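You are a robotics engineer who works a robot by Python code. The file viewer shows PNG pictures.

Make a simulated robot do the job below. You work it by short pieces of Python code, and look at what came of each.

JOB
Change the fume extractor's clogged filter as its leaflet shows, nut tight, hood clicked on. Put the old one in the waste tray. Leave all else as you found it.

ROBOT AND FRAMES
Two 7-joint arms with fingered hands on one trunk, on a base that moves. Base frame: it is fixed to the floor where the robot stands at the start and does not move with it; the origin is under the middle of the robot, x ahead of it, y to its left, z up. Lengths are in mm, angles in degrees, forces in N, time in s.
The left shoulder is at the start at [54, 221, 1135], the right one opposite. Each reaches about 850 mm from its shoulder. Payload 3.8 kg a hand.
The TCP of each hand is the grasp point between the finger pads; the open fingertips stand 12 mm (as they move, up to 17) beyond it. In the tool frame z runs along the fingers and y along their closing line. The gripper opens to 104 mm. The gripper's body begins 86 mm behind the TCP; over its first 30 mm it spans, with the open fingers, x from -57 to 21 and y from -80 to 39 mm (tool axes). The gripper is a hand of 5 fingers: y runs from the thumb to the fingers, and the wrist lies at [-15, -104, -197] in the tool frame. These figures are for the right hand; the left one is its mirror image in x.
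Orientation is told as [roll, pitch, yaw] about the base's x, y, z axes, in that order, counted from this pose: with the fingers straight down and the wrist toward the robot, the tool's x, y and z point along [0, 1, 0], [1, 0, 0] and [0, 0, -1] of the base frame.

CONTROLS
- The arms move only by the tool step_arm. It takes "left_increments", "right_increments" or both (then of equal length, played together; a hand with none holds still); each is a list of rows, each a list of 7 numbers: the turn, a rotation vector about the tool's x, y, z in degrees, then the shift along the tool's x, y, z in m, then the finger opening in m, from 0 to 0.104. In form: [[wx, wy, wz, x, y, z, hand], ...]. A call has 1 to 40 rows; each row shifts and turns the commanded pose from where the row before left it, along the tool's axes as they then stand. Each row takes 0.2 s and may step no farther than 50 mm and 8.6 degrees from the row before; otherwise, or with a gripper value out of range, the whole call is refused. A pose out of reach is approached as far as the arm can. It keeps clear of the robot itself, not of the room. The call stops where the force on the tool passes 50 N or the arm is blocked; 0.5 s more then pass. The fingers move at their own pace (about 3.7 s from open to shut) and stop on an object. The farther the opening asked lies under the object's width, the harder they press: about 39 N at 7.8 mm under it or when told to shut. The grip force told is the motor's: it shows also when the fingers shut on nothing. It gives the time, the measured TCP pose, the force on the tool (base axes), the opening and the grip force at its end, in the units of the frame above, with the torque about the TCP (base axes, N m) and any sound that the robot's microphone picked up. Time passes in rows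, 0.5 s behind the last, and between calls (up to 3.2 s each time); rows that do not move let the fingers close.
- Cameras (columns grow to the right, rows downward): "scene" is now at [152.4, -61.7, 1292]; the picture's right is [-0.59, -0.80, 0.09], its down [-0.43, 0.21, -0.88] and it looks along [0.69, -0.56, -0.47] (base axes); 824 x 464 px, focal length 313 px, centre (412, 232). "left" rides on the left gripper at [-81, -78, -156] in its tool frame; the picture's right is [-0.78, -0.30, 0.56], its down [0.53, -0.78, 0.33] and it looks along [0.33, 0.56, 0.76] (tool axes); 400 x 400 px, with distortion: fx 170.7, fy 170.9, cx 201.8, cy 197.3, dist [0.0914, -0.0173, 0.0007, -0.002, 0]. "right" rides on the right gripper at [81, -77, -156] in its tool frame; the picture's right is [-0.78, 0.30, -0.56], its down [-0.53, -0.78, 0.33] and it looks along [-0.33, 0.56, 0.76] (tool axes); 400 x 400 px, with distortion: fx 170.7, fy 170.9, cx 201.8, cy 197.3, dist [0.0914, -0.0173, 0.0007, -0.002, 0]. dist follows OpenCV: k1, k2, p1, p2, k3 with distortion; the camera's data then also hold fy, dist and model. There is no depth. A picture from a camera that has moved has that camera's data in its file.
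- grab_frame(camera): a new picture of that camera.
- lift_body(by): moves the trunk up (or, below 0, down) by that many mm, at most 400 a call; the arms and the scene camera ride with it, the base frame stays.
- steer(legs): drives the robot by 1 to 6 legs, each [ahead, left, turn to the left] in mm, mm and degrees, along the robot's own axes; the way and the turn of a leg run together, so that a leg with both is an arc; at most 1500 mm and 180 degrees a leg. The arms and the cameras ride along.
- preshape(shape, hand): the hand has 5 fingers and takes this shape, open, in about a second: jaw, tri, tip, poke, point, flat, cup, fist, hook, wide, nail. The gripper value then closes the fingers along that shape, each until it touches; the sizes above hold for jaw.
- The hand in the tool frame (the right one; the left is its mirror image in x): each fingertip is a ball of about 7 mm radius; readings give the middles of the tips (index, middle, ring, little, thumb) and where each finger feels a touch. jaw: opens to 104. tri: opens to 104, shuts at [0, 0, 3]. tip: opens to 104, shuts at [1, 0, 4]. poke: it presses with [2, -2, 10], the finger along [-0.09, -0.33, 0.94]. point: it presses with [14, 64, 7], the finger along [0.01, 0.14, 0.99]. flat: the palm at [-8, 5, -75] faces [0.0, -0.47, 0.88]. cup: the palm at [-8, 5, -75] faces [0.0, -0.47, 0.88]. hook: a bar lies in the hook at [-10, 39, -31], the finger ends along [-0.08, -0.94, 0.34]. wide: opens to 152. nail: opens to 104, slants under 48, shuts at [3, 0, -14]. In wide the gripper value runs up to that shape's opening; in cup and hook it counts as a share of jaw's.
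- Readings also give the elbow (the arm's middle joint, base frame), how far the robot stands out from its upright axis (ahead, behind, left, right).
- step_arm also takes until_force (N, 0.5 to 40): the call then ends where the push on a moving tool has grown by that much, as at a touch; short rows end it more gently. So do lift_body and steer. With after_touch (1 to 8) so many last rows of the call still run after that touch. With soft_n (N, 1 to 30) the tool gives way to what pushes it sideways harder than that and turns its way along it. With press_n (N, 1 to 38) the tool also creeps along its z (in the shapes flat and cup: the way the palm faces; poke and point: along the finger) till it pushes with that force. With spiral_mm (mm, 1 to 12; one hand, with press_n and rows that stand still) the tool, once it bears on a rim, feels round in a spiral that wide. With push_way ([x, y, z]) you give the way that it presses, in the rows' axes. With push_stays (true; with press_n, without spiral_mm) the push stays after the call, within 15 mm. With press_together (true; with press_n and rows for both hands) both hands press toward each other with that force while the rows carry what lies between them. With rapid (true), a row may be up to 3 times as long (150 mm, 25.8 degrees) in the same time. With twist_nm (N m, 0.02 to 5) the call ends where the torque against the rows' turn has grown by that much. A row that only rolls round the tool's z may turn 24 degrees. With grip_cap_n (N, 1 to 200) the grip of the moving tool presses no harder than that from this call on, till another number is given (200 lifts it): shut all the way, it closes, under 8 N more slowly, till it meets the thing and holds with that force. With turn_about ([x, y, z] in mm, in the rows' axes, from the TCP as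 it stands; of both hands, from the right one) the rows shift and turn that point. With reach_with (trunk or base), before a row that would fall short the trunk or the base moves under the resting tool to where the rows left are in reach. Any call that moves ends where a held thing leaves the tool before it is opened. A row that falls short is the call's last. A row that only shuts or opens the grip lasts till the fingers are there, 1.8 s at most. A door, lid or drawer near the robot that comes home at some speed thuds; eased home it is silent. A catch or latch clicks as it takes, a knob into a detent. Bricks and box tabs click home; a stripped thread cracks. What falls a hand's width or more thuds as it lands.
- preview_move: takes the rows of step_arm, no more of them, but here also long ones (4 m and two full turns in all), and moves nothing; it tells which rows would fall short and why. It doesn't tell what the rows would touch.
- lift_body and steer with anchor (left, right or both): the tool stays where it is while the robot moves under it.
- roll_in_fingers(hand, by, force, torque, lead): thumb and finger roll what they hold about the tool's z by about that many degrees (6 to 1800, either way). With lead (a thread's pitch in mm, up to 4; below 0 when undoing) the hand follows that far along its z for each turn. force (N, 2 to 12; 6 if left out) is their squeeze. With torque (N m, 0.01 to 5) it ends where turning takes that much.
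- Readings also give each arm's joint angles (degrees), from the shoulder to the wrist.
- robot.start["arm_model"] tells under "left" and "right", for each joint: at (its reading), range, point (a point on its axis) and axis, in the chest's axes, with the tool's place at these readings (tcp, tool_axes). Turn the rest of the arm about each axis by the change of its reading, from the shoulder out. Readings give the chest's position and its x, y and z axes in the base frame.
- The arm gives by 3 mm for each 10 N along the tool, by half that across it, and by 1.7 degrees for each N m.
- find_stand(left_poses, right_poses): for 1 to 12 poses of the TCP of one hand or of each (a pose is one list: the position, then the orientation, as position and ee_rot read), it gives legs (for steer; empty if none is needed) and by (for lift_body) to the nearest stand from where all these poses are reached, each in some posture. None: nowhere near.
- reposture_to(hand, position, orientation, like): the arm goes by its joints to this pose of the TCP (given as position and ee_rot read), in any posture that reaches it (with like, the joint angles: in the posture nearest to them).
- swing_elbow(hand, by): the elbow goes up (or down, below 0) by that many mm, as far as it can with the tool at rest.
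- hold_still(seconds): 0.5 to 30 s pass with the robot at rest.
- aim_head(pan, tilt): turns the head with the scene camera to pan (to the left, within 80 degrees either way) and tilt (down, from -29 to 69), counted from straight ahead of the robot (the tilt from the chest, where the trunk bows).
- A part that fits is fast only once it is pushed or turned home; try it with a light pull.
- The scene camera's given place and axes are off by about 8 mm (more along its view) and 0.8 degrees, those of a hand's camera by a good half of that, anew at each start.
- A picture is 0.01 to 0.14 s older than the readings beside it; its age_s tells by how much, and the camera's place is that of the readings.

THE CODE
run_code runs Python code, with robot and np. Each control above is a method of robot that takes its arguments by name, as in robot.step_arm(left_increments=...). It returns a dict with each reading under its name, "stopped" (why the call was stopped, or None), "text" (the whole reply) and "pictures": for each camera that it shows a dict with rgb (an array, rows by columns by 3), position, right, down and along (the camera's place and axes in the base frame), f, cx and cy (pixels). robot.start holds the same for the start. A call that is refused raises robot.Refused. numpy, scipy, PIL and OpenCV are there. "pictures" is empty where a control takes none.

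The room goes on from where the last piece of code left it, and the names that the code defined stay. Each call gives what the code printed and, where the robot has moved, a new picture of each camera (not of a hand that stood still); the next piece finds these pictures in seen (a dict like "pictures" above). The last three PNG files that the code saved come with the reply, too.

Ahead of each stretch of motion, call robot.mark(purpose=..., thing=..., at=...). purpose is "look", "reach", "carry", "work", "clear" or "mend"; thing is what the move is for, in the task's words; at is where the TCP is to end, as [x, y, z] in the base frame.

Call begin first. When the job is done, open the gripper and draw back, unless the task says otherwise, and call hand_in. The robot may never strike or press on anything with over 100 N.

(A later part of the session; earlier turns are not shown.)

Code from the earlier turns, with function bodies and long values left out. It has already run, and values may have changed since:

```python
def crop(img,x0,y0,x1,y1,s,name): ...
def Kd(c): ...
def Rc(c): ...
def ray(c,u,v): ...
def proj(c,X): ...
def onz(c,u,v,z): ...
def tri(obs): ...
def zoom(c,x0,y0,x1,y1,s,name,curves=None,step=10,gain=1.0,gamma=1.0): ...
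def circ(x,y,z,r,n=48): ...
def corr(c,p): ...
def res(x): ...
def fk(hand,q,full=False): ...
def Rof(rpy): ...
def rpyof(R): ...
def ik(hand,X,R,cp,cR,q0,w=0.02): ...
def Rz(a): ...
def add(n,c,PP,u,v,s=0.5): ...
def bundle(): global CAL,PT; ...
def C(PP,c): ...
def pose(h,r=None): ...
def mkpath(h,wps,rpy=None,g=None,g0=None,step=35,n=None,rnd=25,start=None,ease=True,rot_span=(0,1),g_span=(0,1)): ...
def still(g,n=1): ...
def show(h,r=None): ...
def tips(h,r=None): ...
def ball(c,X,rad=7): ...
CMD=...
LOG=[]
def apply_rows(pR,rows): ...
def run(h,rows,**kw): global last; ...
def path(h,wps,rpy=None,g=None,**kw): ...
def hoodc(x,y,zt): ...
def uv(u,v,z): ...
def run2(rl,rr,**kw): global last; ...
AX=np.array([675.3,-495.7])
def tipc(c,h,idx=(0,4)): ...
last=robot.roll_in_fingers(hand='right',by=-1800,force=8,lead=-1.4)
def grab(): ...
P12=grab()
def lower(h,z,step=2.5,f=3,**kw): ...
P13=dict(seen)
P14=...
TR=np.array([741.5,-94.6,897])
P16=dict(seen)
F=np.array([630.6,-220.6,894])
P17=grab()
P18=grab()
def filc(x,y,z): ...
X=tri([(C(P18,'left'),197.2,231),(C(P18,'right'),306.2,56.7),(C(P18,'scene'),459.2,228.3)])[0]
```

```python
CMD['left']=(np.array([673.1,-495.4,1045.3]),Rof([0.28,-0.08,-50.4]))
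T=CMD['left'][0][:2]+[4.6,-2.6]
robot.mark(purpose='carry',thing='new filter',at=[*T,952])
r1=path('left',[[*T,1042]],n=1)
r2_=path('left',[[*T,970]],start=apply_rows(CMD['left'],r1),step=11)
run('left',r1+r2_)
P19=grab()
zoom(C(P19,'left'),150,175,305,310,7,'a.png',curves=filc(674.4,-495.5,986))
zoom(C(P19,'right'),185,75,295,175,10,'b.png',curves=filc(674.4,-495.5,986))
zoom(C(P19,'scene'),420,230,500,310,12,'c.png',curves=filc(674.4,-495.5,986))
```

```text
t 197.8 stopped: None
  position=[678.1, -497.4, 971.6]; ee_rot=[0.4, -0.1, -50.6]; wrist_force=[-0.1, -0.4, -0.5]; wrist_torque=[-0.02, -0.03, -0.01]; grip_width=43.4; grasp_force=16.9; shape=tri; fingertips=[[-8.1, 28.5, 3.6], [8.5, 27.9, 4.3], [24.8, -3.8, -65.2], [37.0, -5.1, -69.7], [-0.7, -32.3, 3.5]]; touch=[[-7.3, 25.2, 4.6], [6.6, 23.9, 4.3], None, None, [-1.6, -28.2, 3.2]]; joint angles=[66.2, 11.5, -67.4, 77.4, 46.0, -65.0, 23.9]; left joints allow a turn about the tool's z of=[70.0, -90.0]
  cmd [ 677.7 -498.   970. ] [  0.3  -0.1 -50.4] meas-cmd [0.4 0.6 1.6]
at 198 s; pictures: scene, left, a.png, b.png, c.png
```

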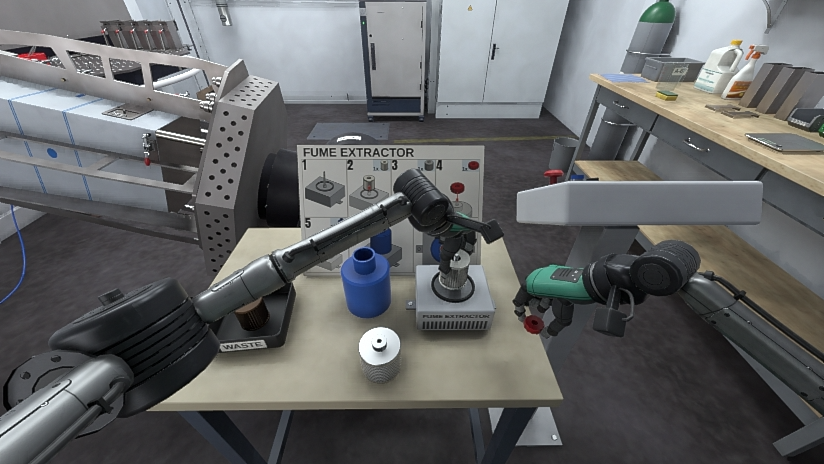

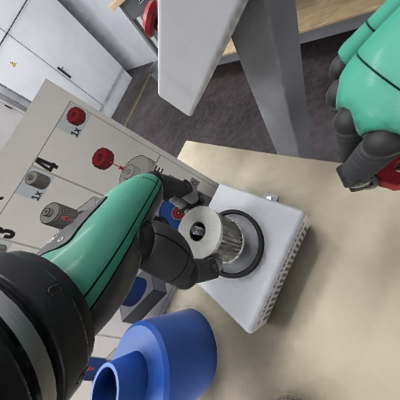

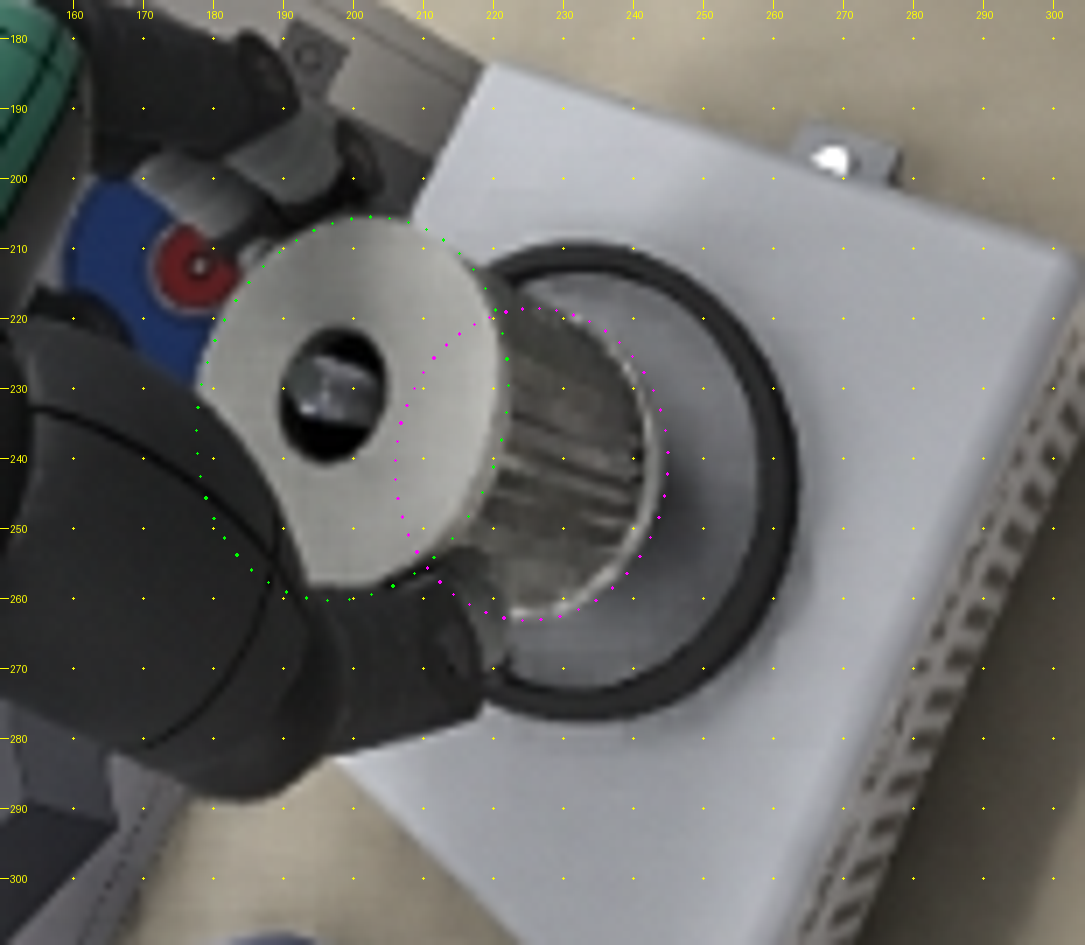

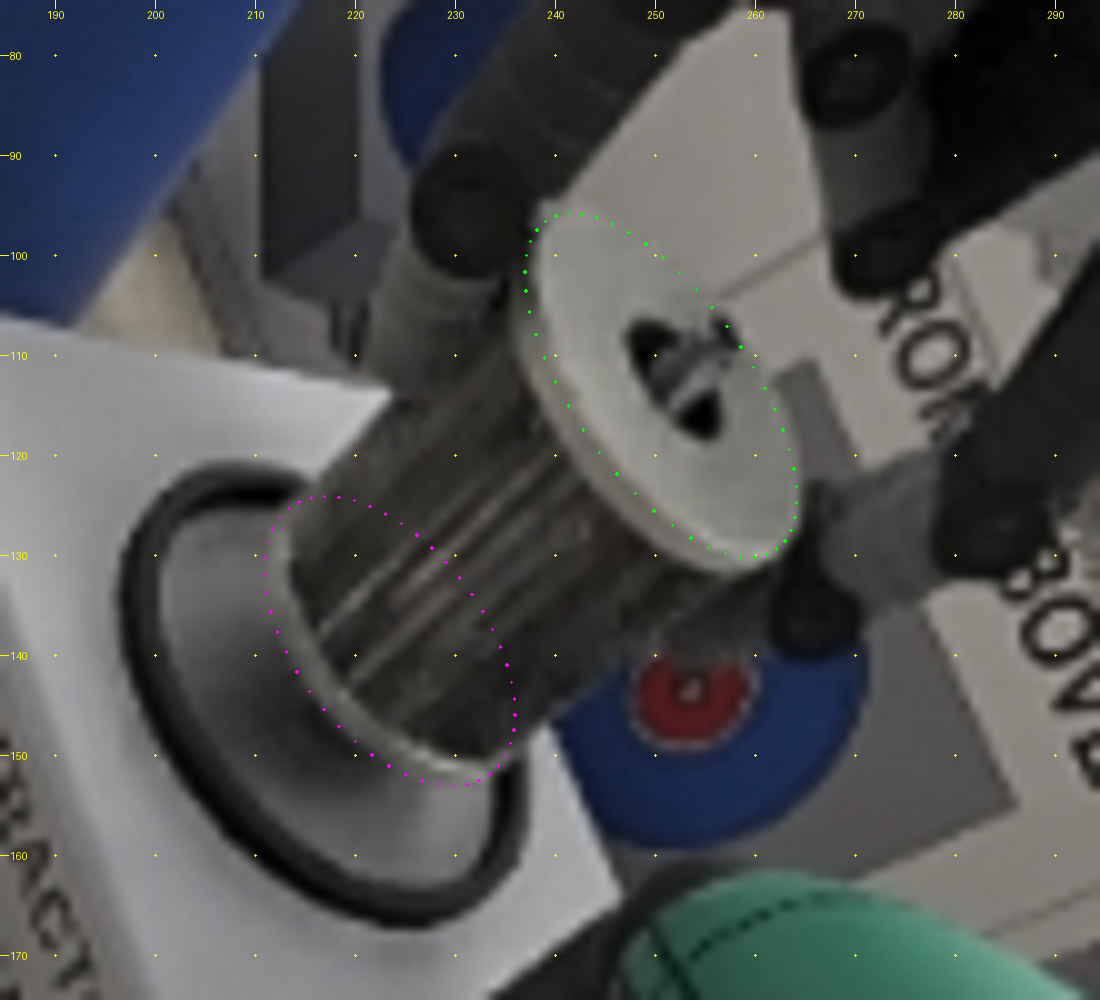

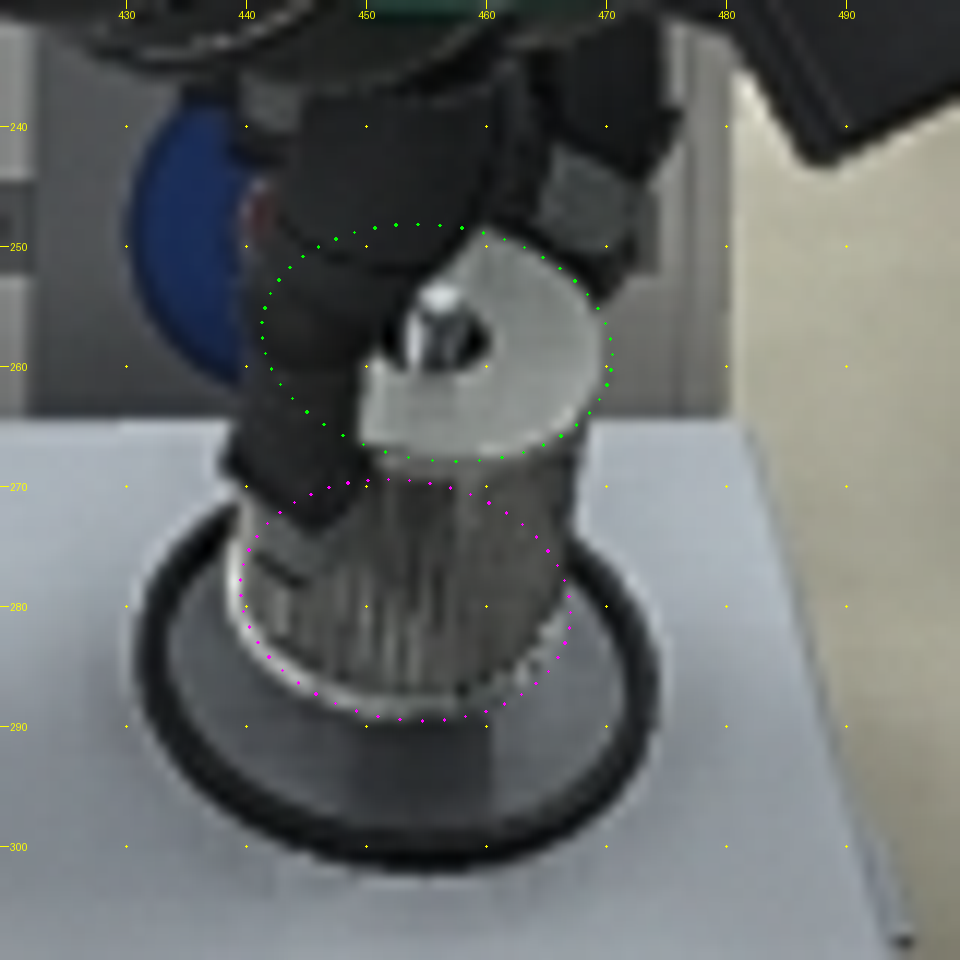

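```python
lower('left',944,step=2.5,f=7)
P20=grab()
zoom(C(P20,'right'),185,85,285,175,10,'a.png',curves=filc(674.4,-495.5,967))
zoom(C(P12,'right'),185,85,285,175,10,'b.png',curves=filc(674.4,-495.5,967))
zoom(C(P20,'left'),150,175,305,310,7,'c.png',curves=filc(674.4,-495.5,967))
```

```text
t 200.5 stopped: stopped in row 11 (left hand): the force on the tool changed by as much as was asked; the commanded pose now lies on the row's line, as far along as the tool got
  position=[678.3, -498.3, 953.9]; ee_rot=[0.4, -0.1, -50.6]; wrist_force=[-0.1, -0.9, 2.2]; wrist_torque=[-0.02, 0.01, 0.0]; grip_width=43.3; grasp_force=17.6; shape=tri; fingertips=[[-8.1, 28.5, 3.6], [8.5, 27.9, 4.3], [24.8, -3.8, -65.2], [37.0, -5.1, -69.7], [-1.1, -33.8, 3.2]]; touch=[[-8.2, 26.1, 4.1], [6.5, 24.3, 4.7], None, None, [-1.7, -29.2, 3.7]]; joint angles=[64.6, 11.3, -68.0, 76.4, 44.7, -63.0, 23.7]; left joints allow a turn about the tool's z of=[60.0, -90.0]; stopped in row 11 (left hand)=the force on the tool changed by as much as was asked; the commanded pose now lies on the row's line, as far along as the tool got
  cmd [ 678.3 -498.3  953.9] [  0.4  -0.1 -50.6] meas-cmd [0. 0. 0.]
at 201 s; pictures: scene, left, a.png, b.png, c.png
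```

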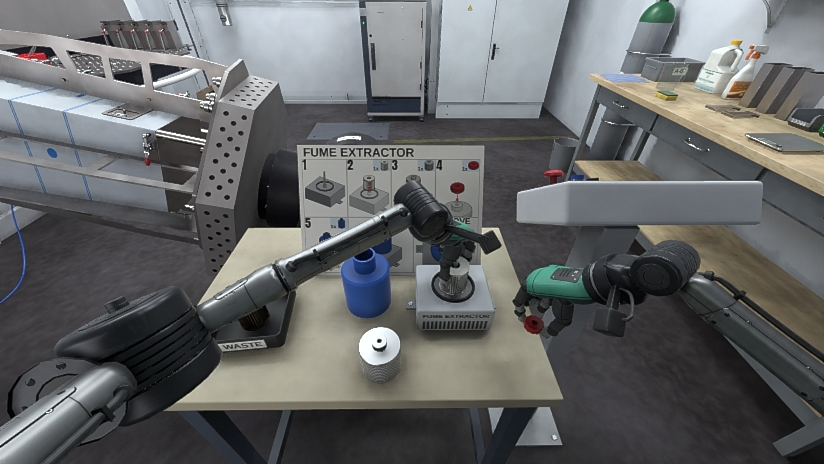

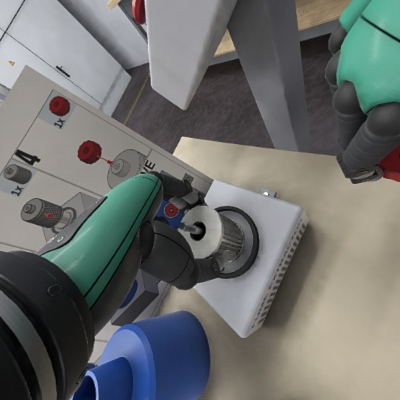

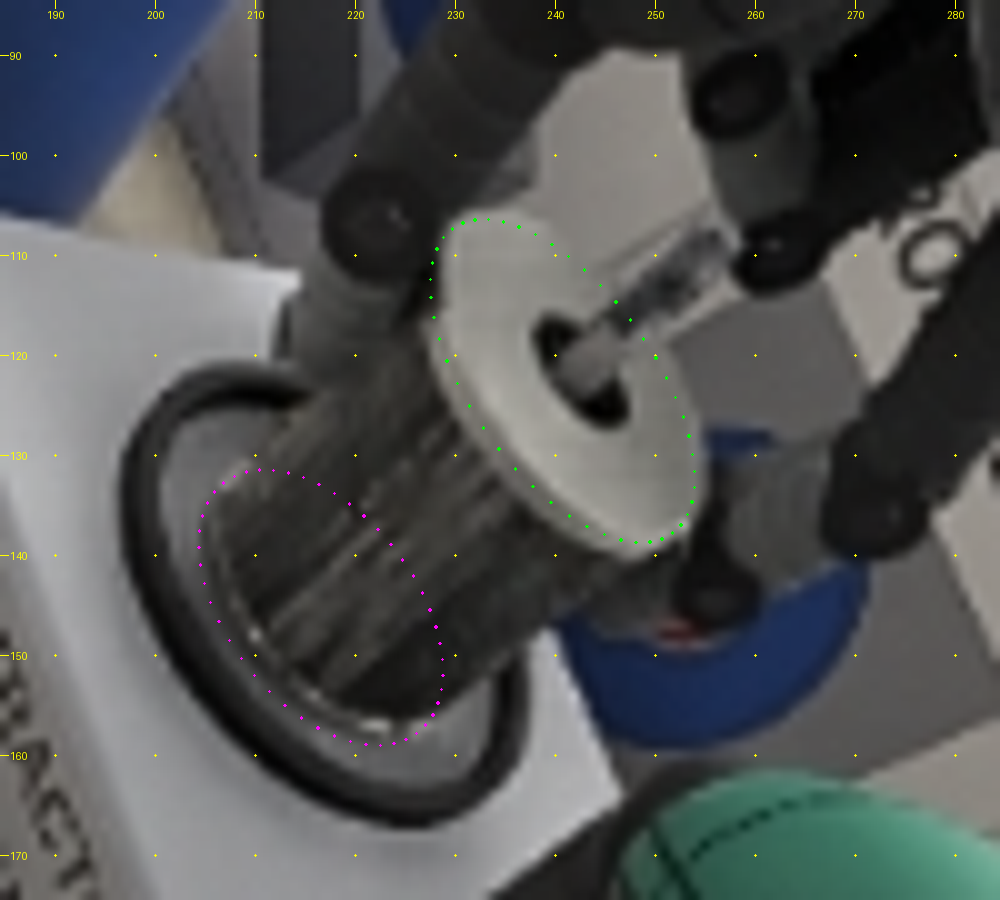

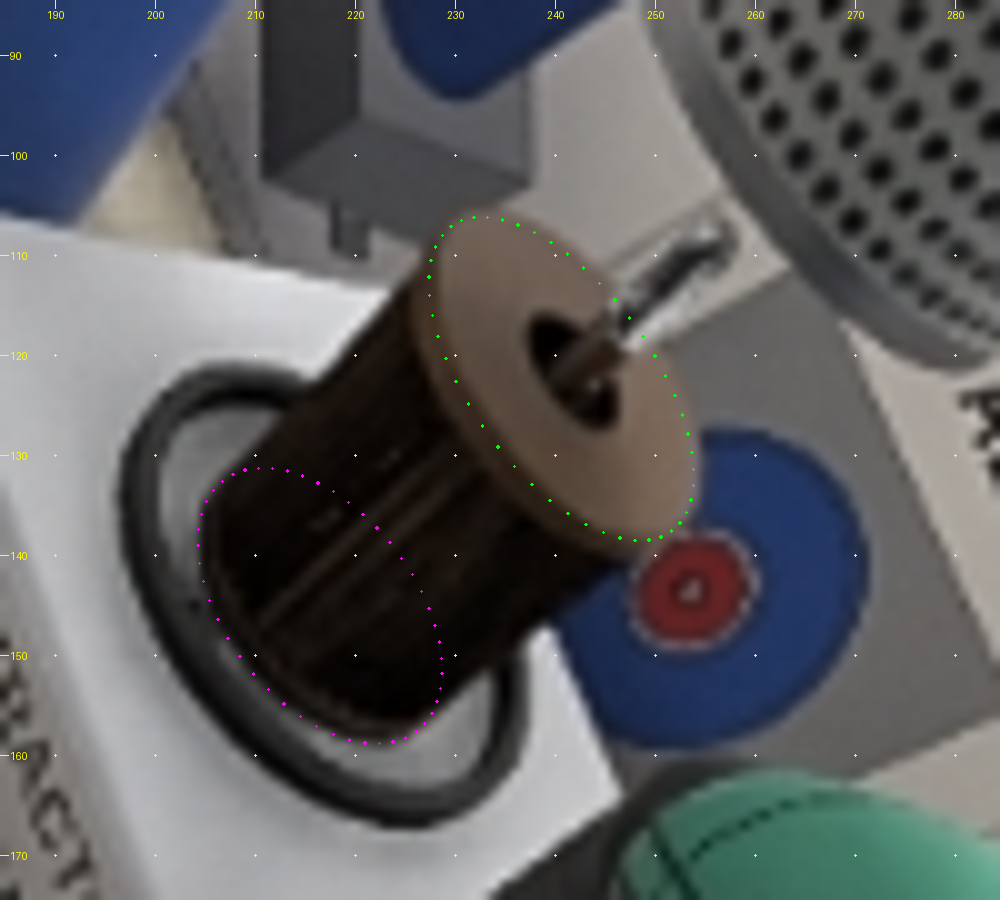

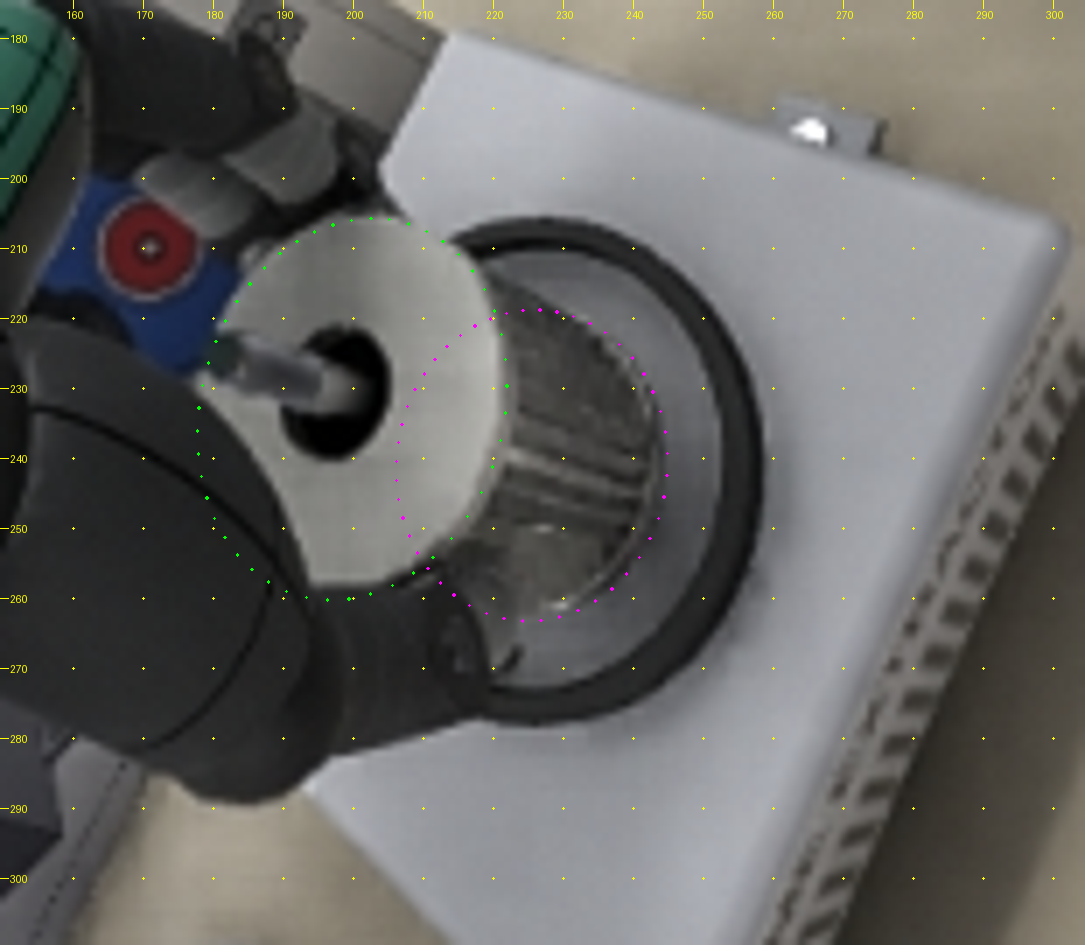

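```python
CMD['left']=(np.array([678.0,-497.9,953.4]),Rof([0.33,-0.08,-50.5]))
p=CMD['left'][0]
robot.mark(purpose='clear',thing='new filter',at=[p[0],p[1],1025])
run('left',still(74,1))
CT=np.array([583.2,-325.3,897.3])
robot.mark(purpose='reach',thing='filter cover',at=CT.tolist())
if last['left_grip_width']>68:
    run('left',path('left',[[p[0],p[1],1026],uv(690,-220,1024),[CT[0],CT[1],965],CT],[0.1,0,-50.4],g=88,step=24,rnd=25,g_span=(0.2,0.6)))
P21=grab()
zoom(C(P21,'left'),150,175,305,310,7,'a.png',curves=[circ(CT[0],CT[1],908.5,35.5)])
zoom(C(P13,'left'),150,175,305,310,7,'b.png',curves=[circ(CT[0],CT[1],908.5,35.5)])
zoom(C(P21,'right'),185,85,285,175,10,'c.png',curves=filc(674.4,-495.5,967))
```

```text
t 202.2 stopped: None
  position=[678.5, -497.7, 953.0]; ee_rot=[0.4, -0.1, -50.6]; wrist_force=[-0.2, 0.9, 0.0]; mean force=[0.03, 0.01, 0.51]; wrist_torque=[-0.03, 0.02, -0.01]; grip_width=75.4; grasp_force=0.0; shape=tri; fingertips=[[-9.5, 43.9, 3.2], [8.2, 43.7, 4.6], [24.7, -6.3, -56.9], [37.0, -7.9, -62.6], [-0.3, -45.0, 2.8]]; joint angles=[64.6, 11.2, -68.0, 76.3, 44.8, -63.0, 23.7]; left joints allow a turn about the tool's z of=[60.0, -90.0]
  cmd [ 678.  -497.9  953.4] [  0.3  -0.1 -50.5] meas-cmd [ 0.5  0.2 -0.4]
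t 206.0 stopped: None
  position=[583.3, -323.9, 896.4]; ee_rot=[0.1, 0.1, -50.5]; wrist_force=[-0.1, 0.3, 0.0]; wrist_torque=[0.01, -0.02, 0.02]; grip_width=89.8; grasp_force=0.1; shape=tri; fingertips=[[-9.4, 51.2, 3.8], [7.7, 51.4, 3.7], [25.1, -6.6, -56.7], [36.5, -8.2, -62.4], [-0.7, -52.6, 2.8]]; joint angles=[44.3, 46.8, -65.5, 117.8, 37.8, -59.9, 31.3]; left joints allow a turn about the tool's z of=[200.0, -80.0]
  cmd [ 583.2 -325.3  897.3] [  0.1   0.  -50.4] meas-cmd [ 0.1  1.4 -0.9]
at 206 s; pictures: scene, left, a.png, b.png, c.png
```

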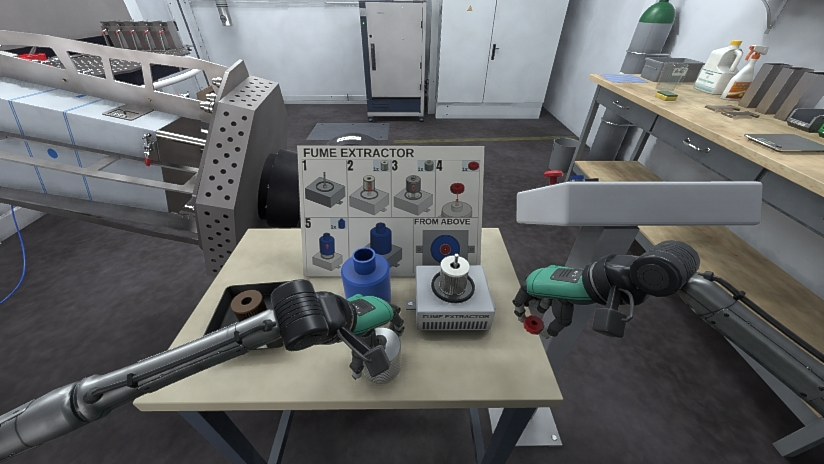

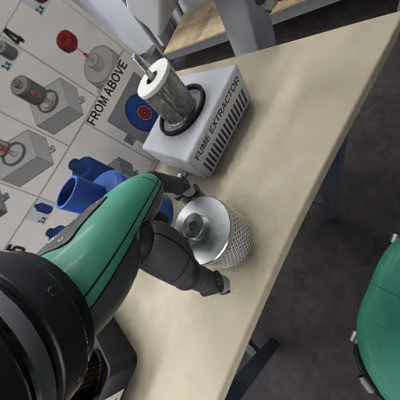

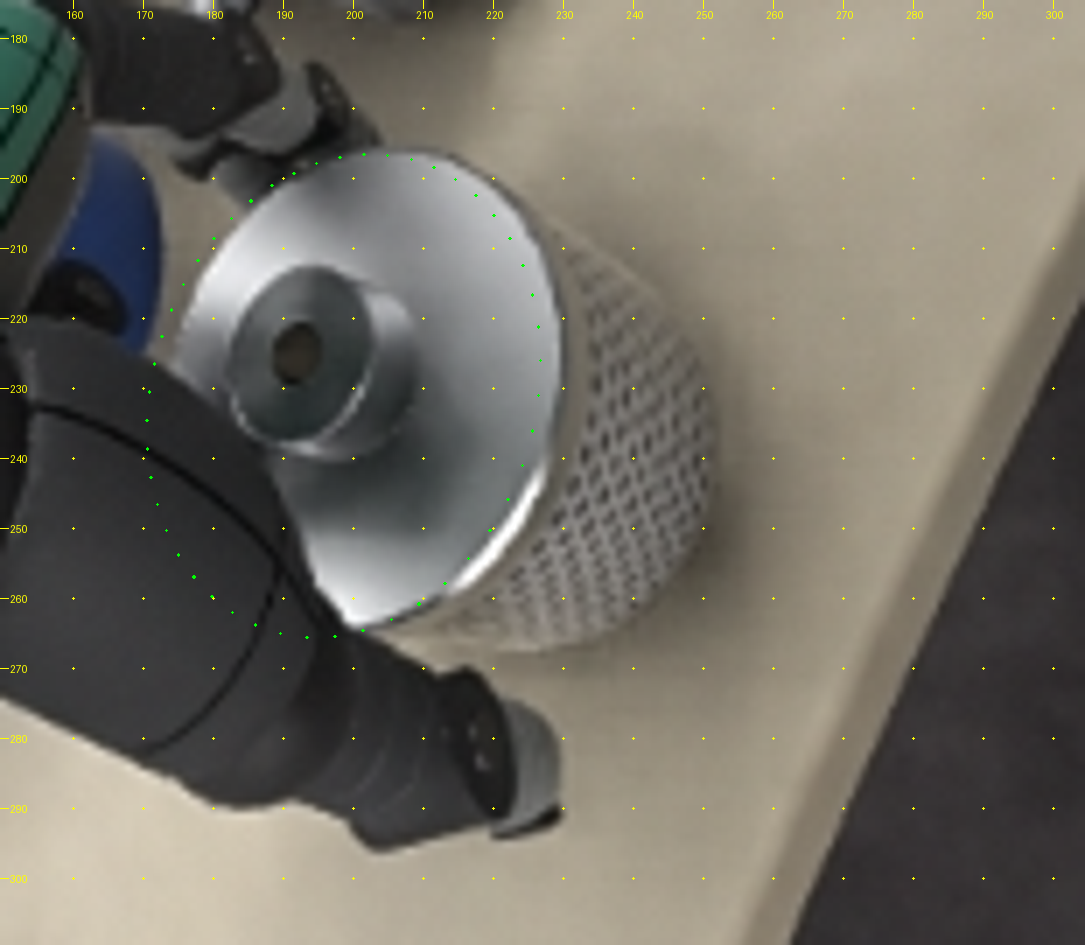

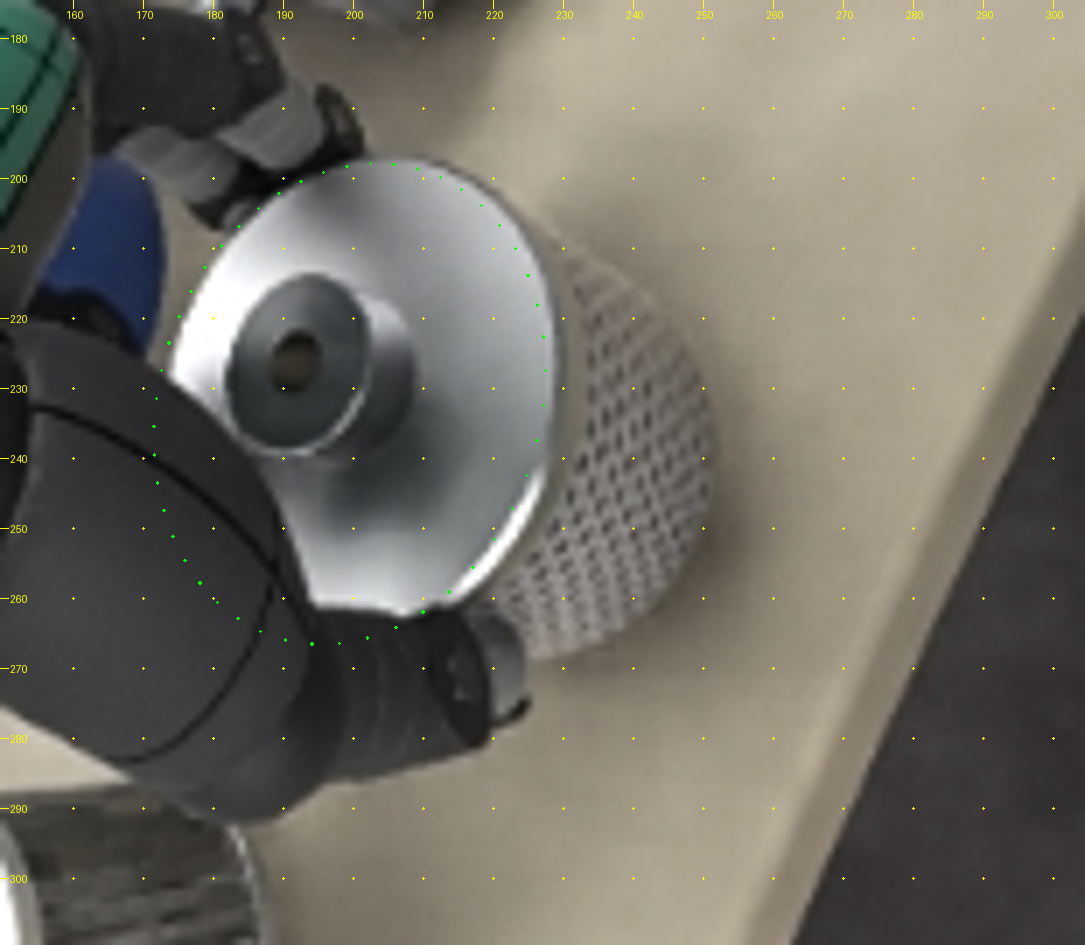

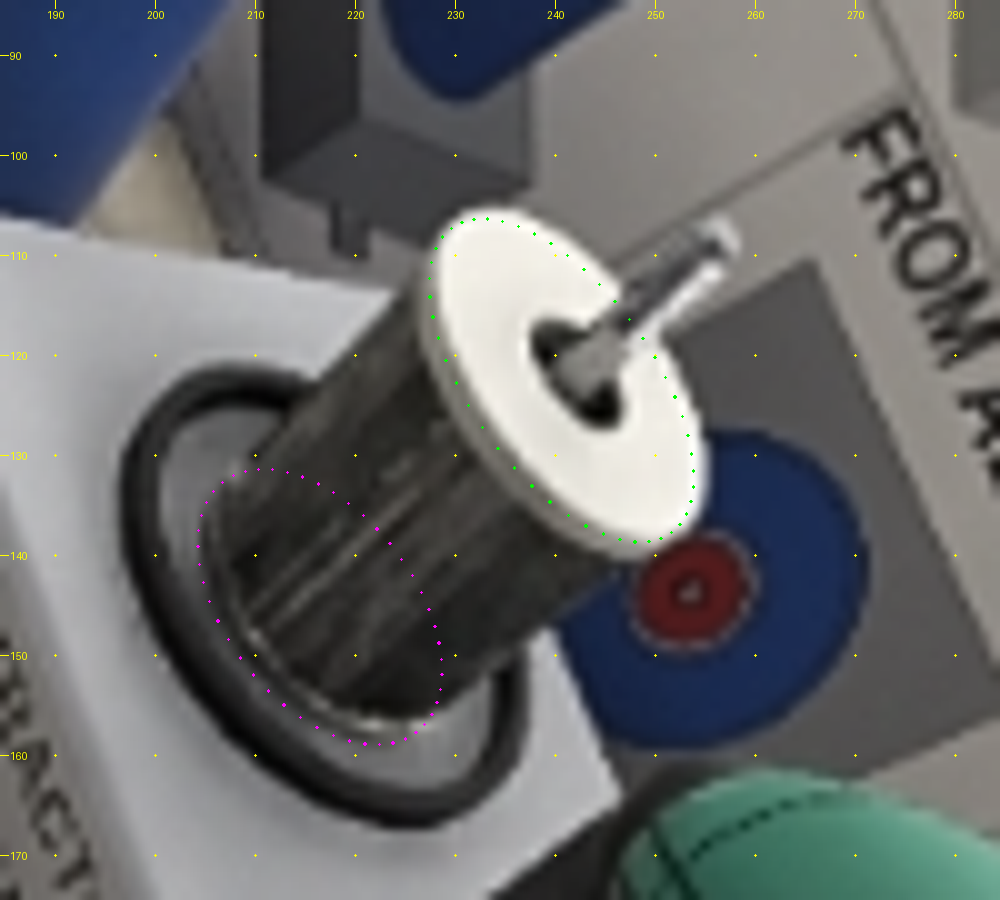

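```python
CMD['left']=(np.array([583.3,-324.5,896.8]),Rof([0.12,0.05,-50.45]))
run('left',still(55,2))
robot.mark(purpose='carry',thing='filter cover',at=[675.6,-495,958])
if last['left_grasp_force']>5:
    run('left',path('left',[[CT[0],CT[1],985],uv(715,-247,1068),[675.8,-495,1070],[675.8,-495,1050]],step=25,rnd=40))
P22=grab()
def covc(x,y,z): return [circ(x,y,z,35.3),circ(x,y,z-60,35.3),circ(x,y,z+14.5,4.5,16)]
zoom(C(P22,'left'),150,175,305,310,8,'a.png',curves=covc(674.4,-495.5,1061))
zoom(C(P22,'right'),205,10,360,175,8,'b.png',curves=covc(674.4,-495.5,1061))
zoom(C(P22,'scene'),420,200,500,310,10,'c.png',curves=covc(674.4,-495.5,1061))
```

```text
t 207.7 stopped: None
  position=[583.5, -324.3, 896.9]; ee_rot=[0.1, 0.0, -50.5]; wrist_force=[-0.4, -0.2, -0.4]; mean force=[-0.1, 0.09, -0.1]; wrist_torque=[0.01, -0.02, 0.01]; grip_width=53.8; grasp_force=8.5; shape=tri; fingertips=[[-9.0, 41.0, 4.2], [8.5, 38.4, 3.5], [23.8, -6.9, -63.6], [36.0, -7.7, -69.0], [-0.2, -37.6, 3.3]]; touch=[[-9.5, 35.6, 4.0], [6.4, 34.5, 4.3], None, None, [-0.1, -33.7, 3.7]]; joint angles=[44.3, 46.7, -65.5, 117.8, 37.8, -60.0, 31.3]; left joints allow a turn about the tool's z of=[200.0, -80.0]
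  cmd [ 583.3 -324.5  896.8] [  0.1   0.1 -50.5] meas-cmd [0.2 0.2 0.1]
t 211.2 stopped: None
  position=[676.8, -494.3, 1049.9]; ee_rot=[-0.1, -0.2, -50.2]; wrist_force=[0.1, 0.3, -1.6]; wrist_torque=[0.01, 0.02, -0.01]; grip_width=54.4; grasp_force=10.2; shape=tri; fingertips=[[-9.4, 40.1, 3.8], [8.8, 37.1, 3.9], [25.3, -4.1, -65.0], [35.9, -5.1, -69.7], [1.1, -38.8, 3.1]]; touch=[[-8.5, 35.8, 4.5], [6.6, 32.6, 3.7], None, None, [-0.1, -33.8, 2.8]]; joint angles=[72.2, 11.7, -63.3, 80.9, 50.2, -73.2, 24.6]; left joints allow a turn about the tool's z of=[70.0, -100.0]
  cmd [ 675.8 -495.  1050. ] [  0.1   0.1 -50.5] meas-cmd [ 1.   0.7 -0.1]
at 211 s; pictures: scene, left, a.png, b.png, c.png
```

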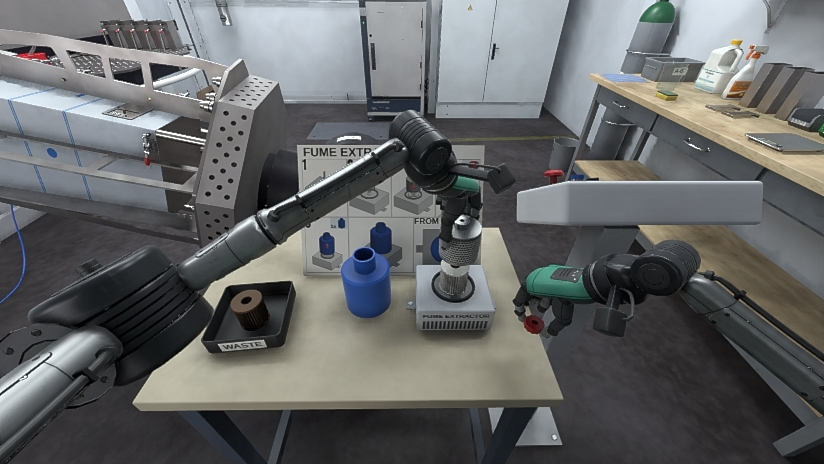

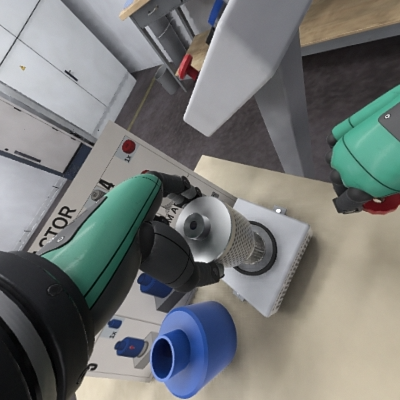

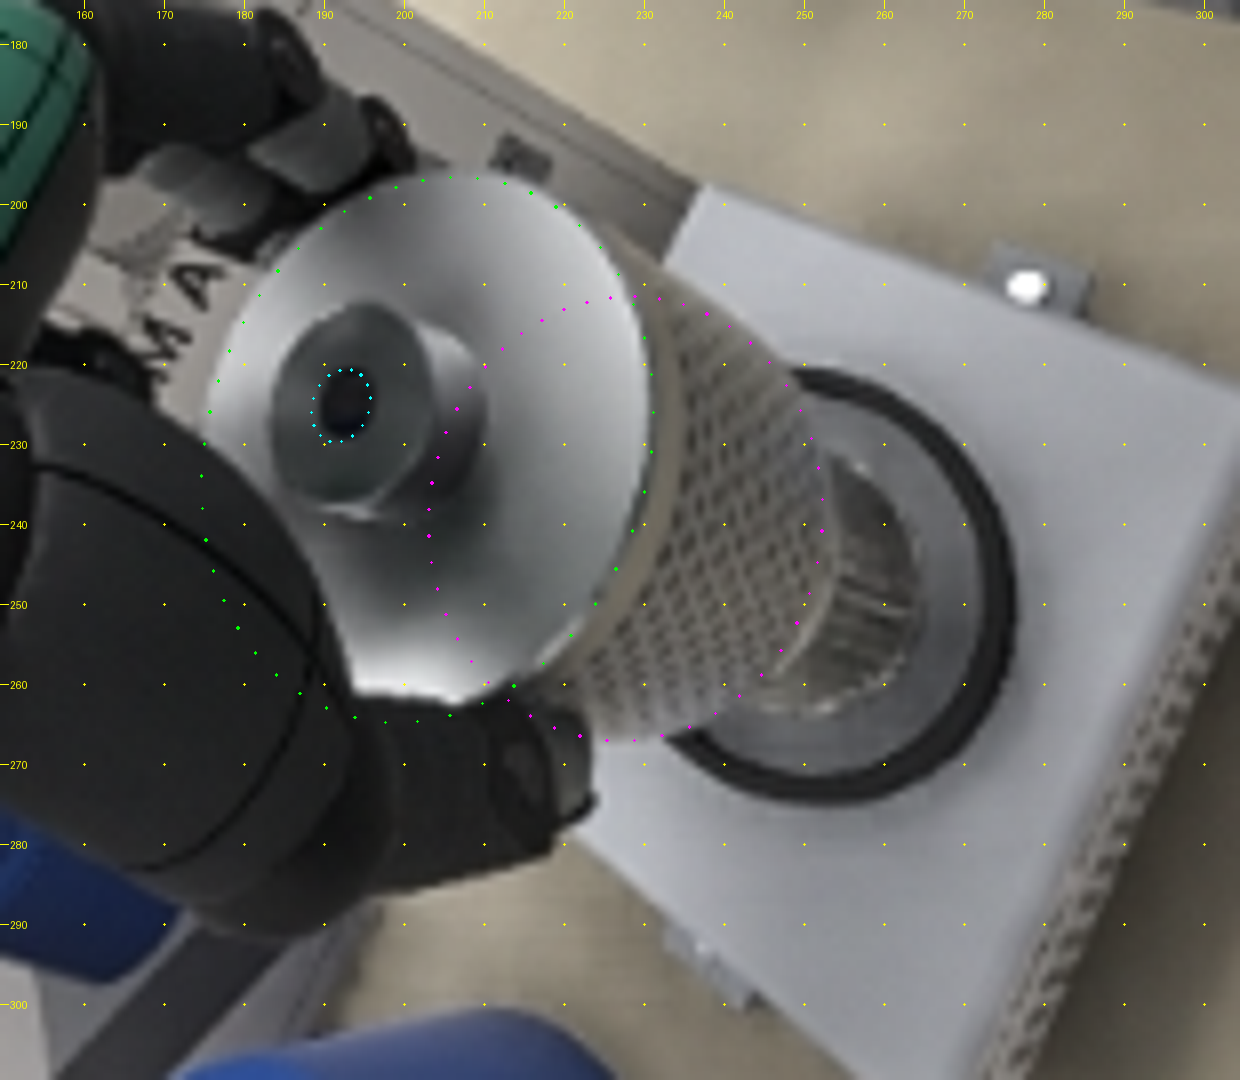

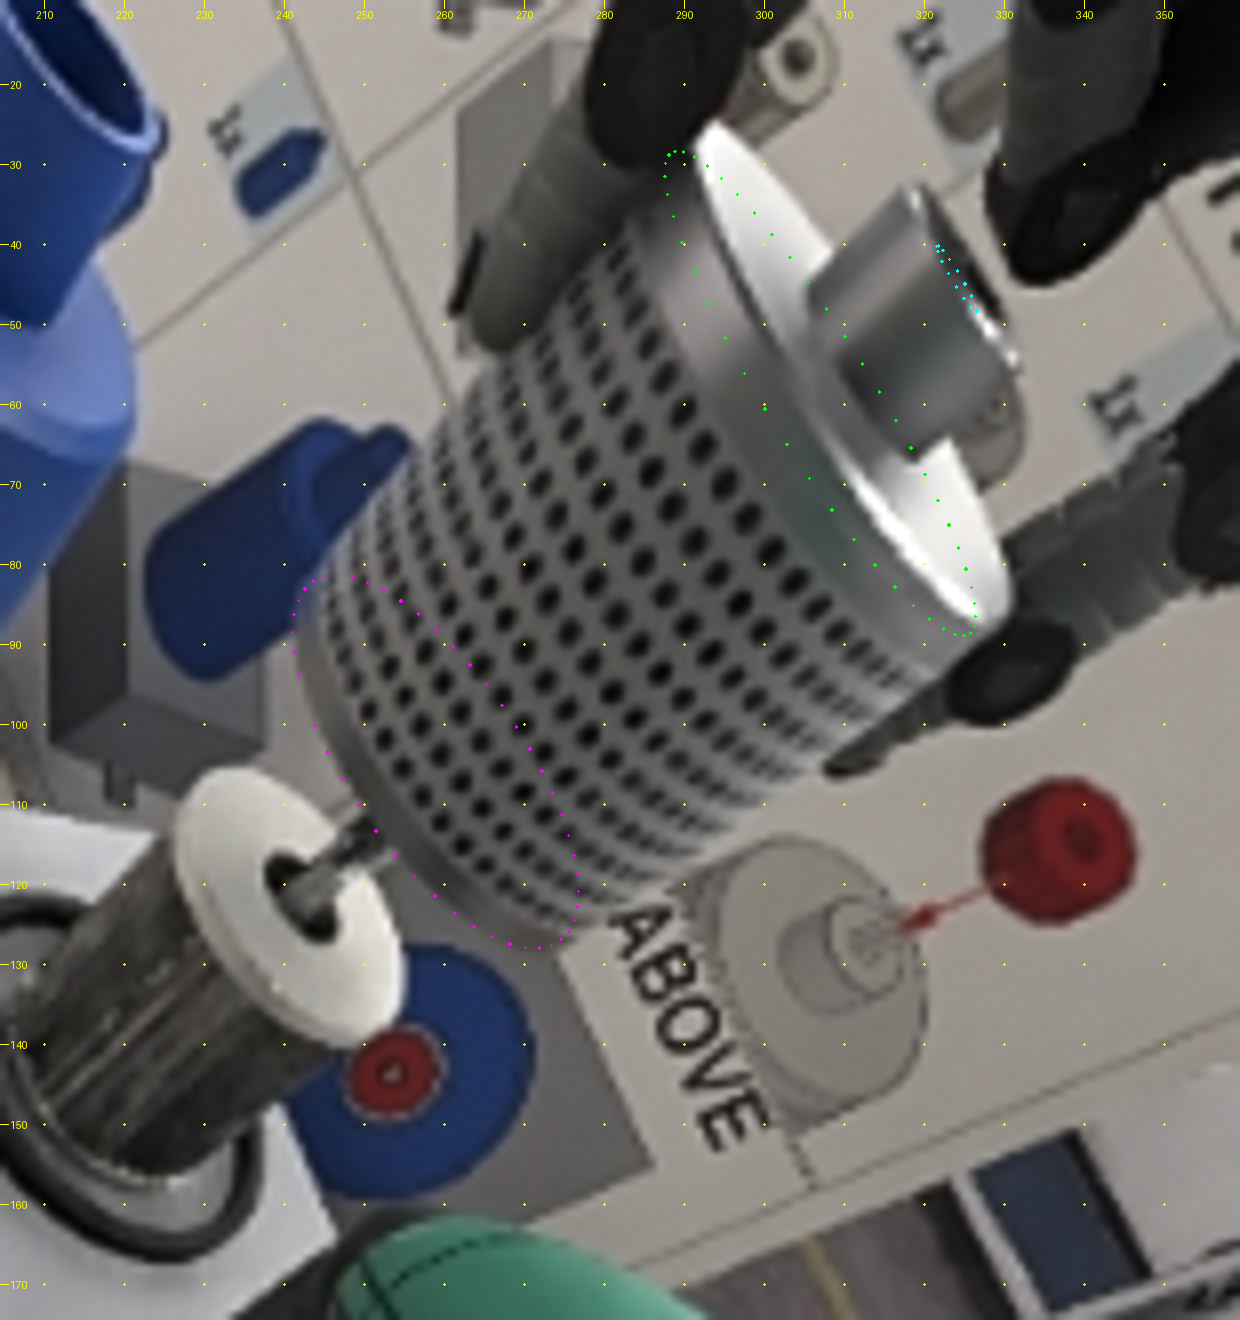

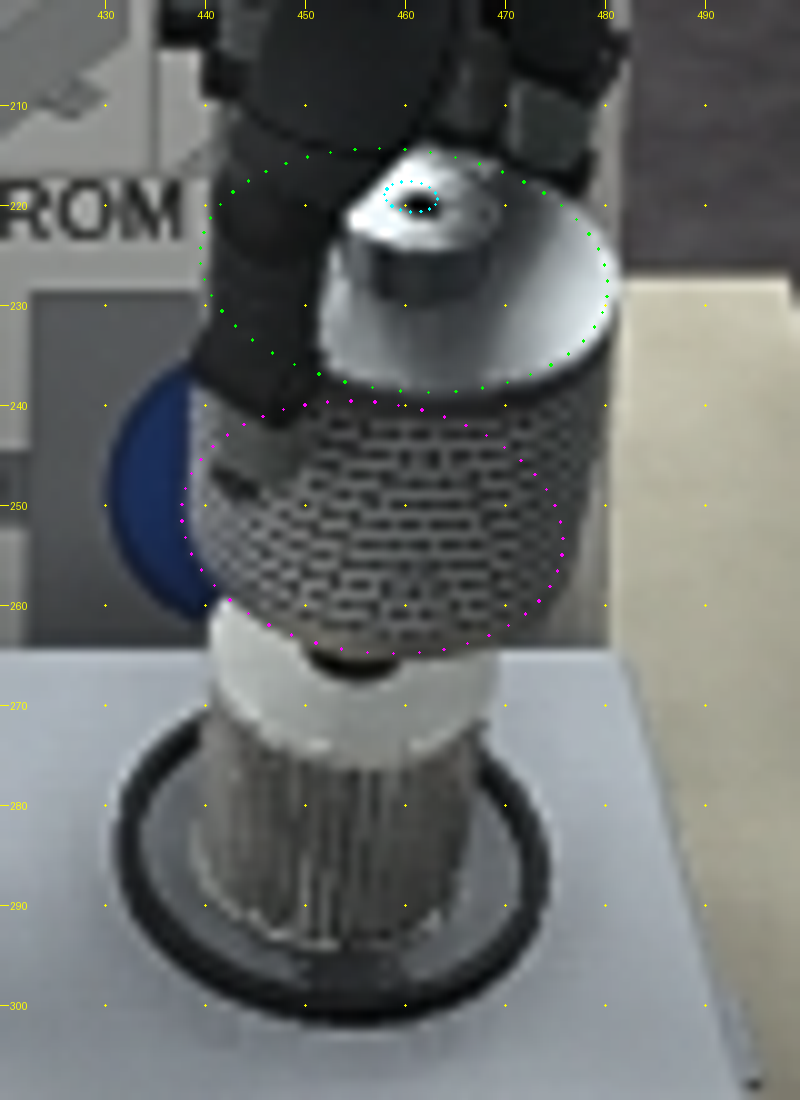

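```python
print(tri([(C(P22,'left'),192.7,224.7),(C(P22,'right'),325.8,43.7),(C(P22,'scene'),461.5,219.7)]))
print(tri([(C(P22,'right'),325.8,43.7),(C(P22,'scene'),461.5,219.7)]))
p=CMD['left'][0]
run('left',path('left',[[p[0]+0.9,p[1]+0.4,991]],step=12))
P23=grab()
zoom(C(P23,'left'),160,185,280,290,9,'a.png',curves=covc(674.4,-495.5,1003))
zoom(C(P23,'right'),195,70,295,170,11,'b.png',curves=covc(674.4,-495.5,1003))
zoom(C(P23,'scene'),425,228,485,305,14,'c.png',curves=covc(674.4,-495.5,1003))
```

```text
(array([ 672.6, -496.3, 1076.4]), [0.5, 0.5, 0.7])
(array([ 672. , -496.4, 1076.4]), [0.5, 0.5])
t 213.1 stopped: None
  position=[677.7, -495.6, 989.1]; ee_rot=[0.0, -0.2, -50.2]; wrist_force=[0.5, 1.3, -0.3]; wrist_torque=[-0.02, -0.05, -0.01]; grip_width=58.3; grasp_force=25.7; shape=tri; fingertips=[[-9.4, 40.1, 3.8], [8.8, 37.1, 3.9], [25.3, -3.6, -64.0], [37.1, -5.3, -70.2], [0.3, -38.9, 2.8]]; touch=[[-8.6, 36.5, 3.5], [6.6, 32.6, 3.5], None, None, [0.2, -33.6, 3.7]]; joint angles=[66.8, 12.1, -65.7, 79.5, 46.4, -67.5, 24.4]; left joints allow a turn about the tool's z of=[70.0, -90.0]
  cmd [ 676.7 -494.6  991. ] [  0.1   0.1 -50.5] meas-cmd [ 1.  -1.  -1.9]
at 213 s; pictures: scene, left, a.png, b.png, c.png
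```

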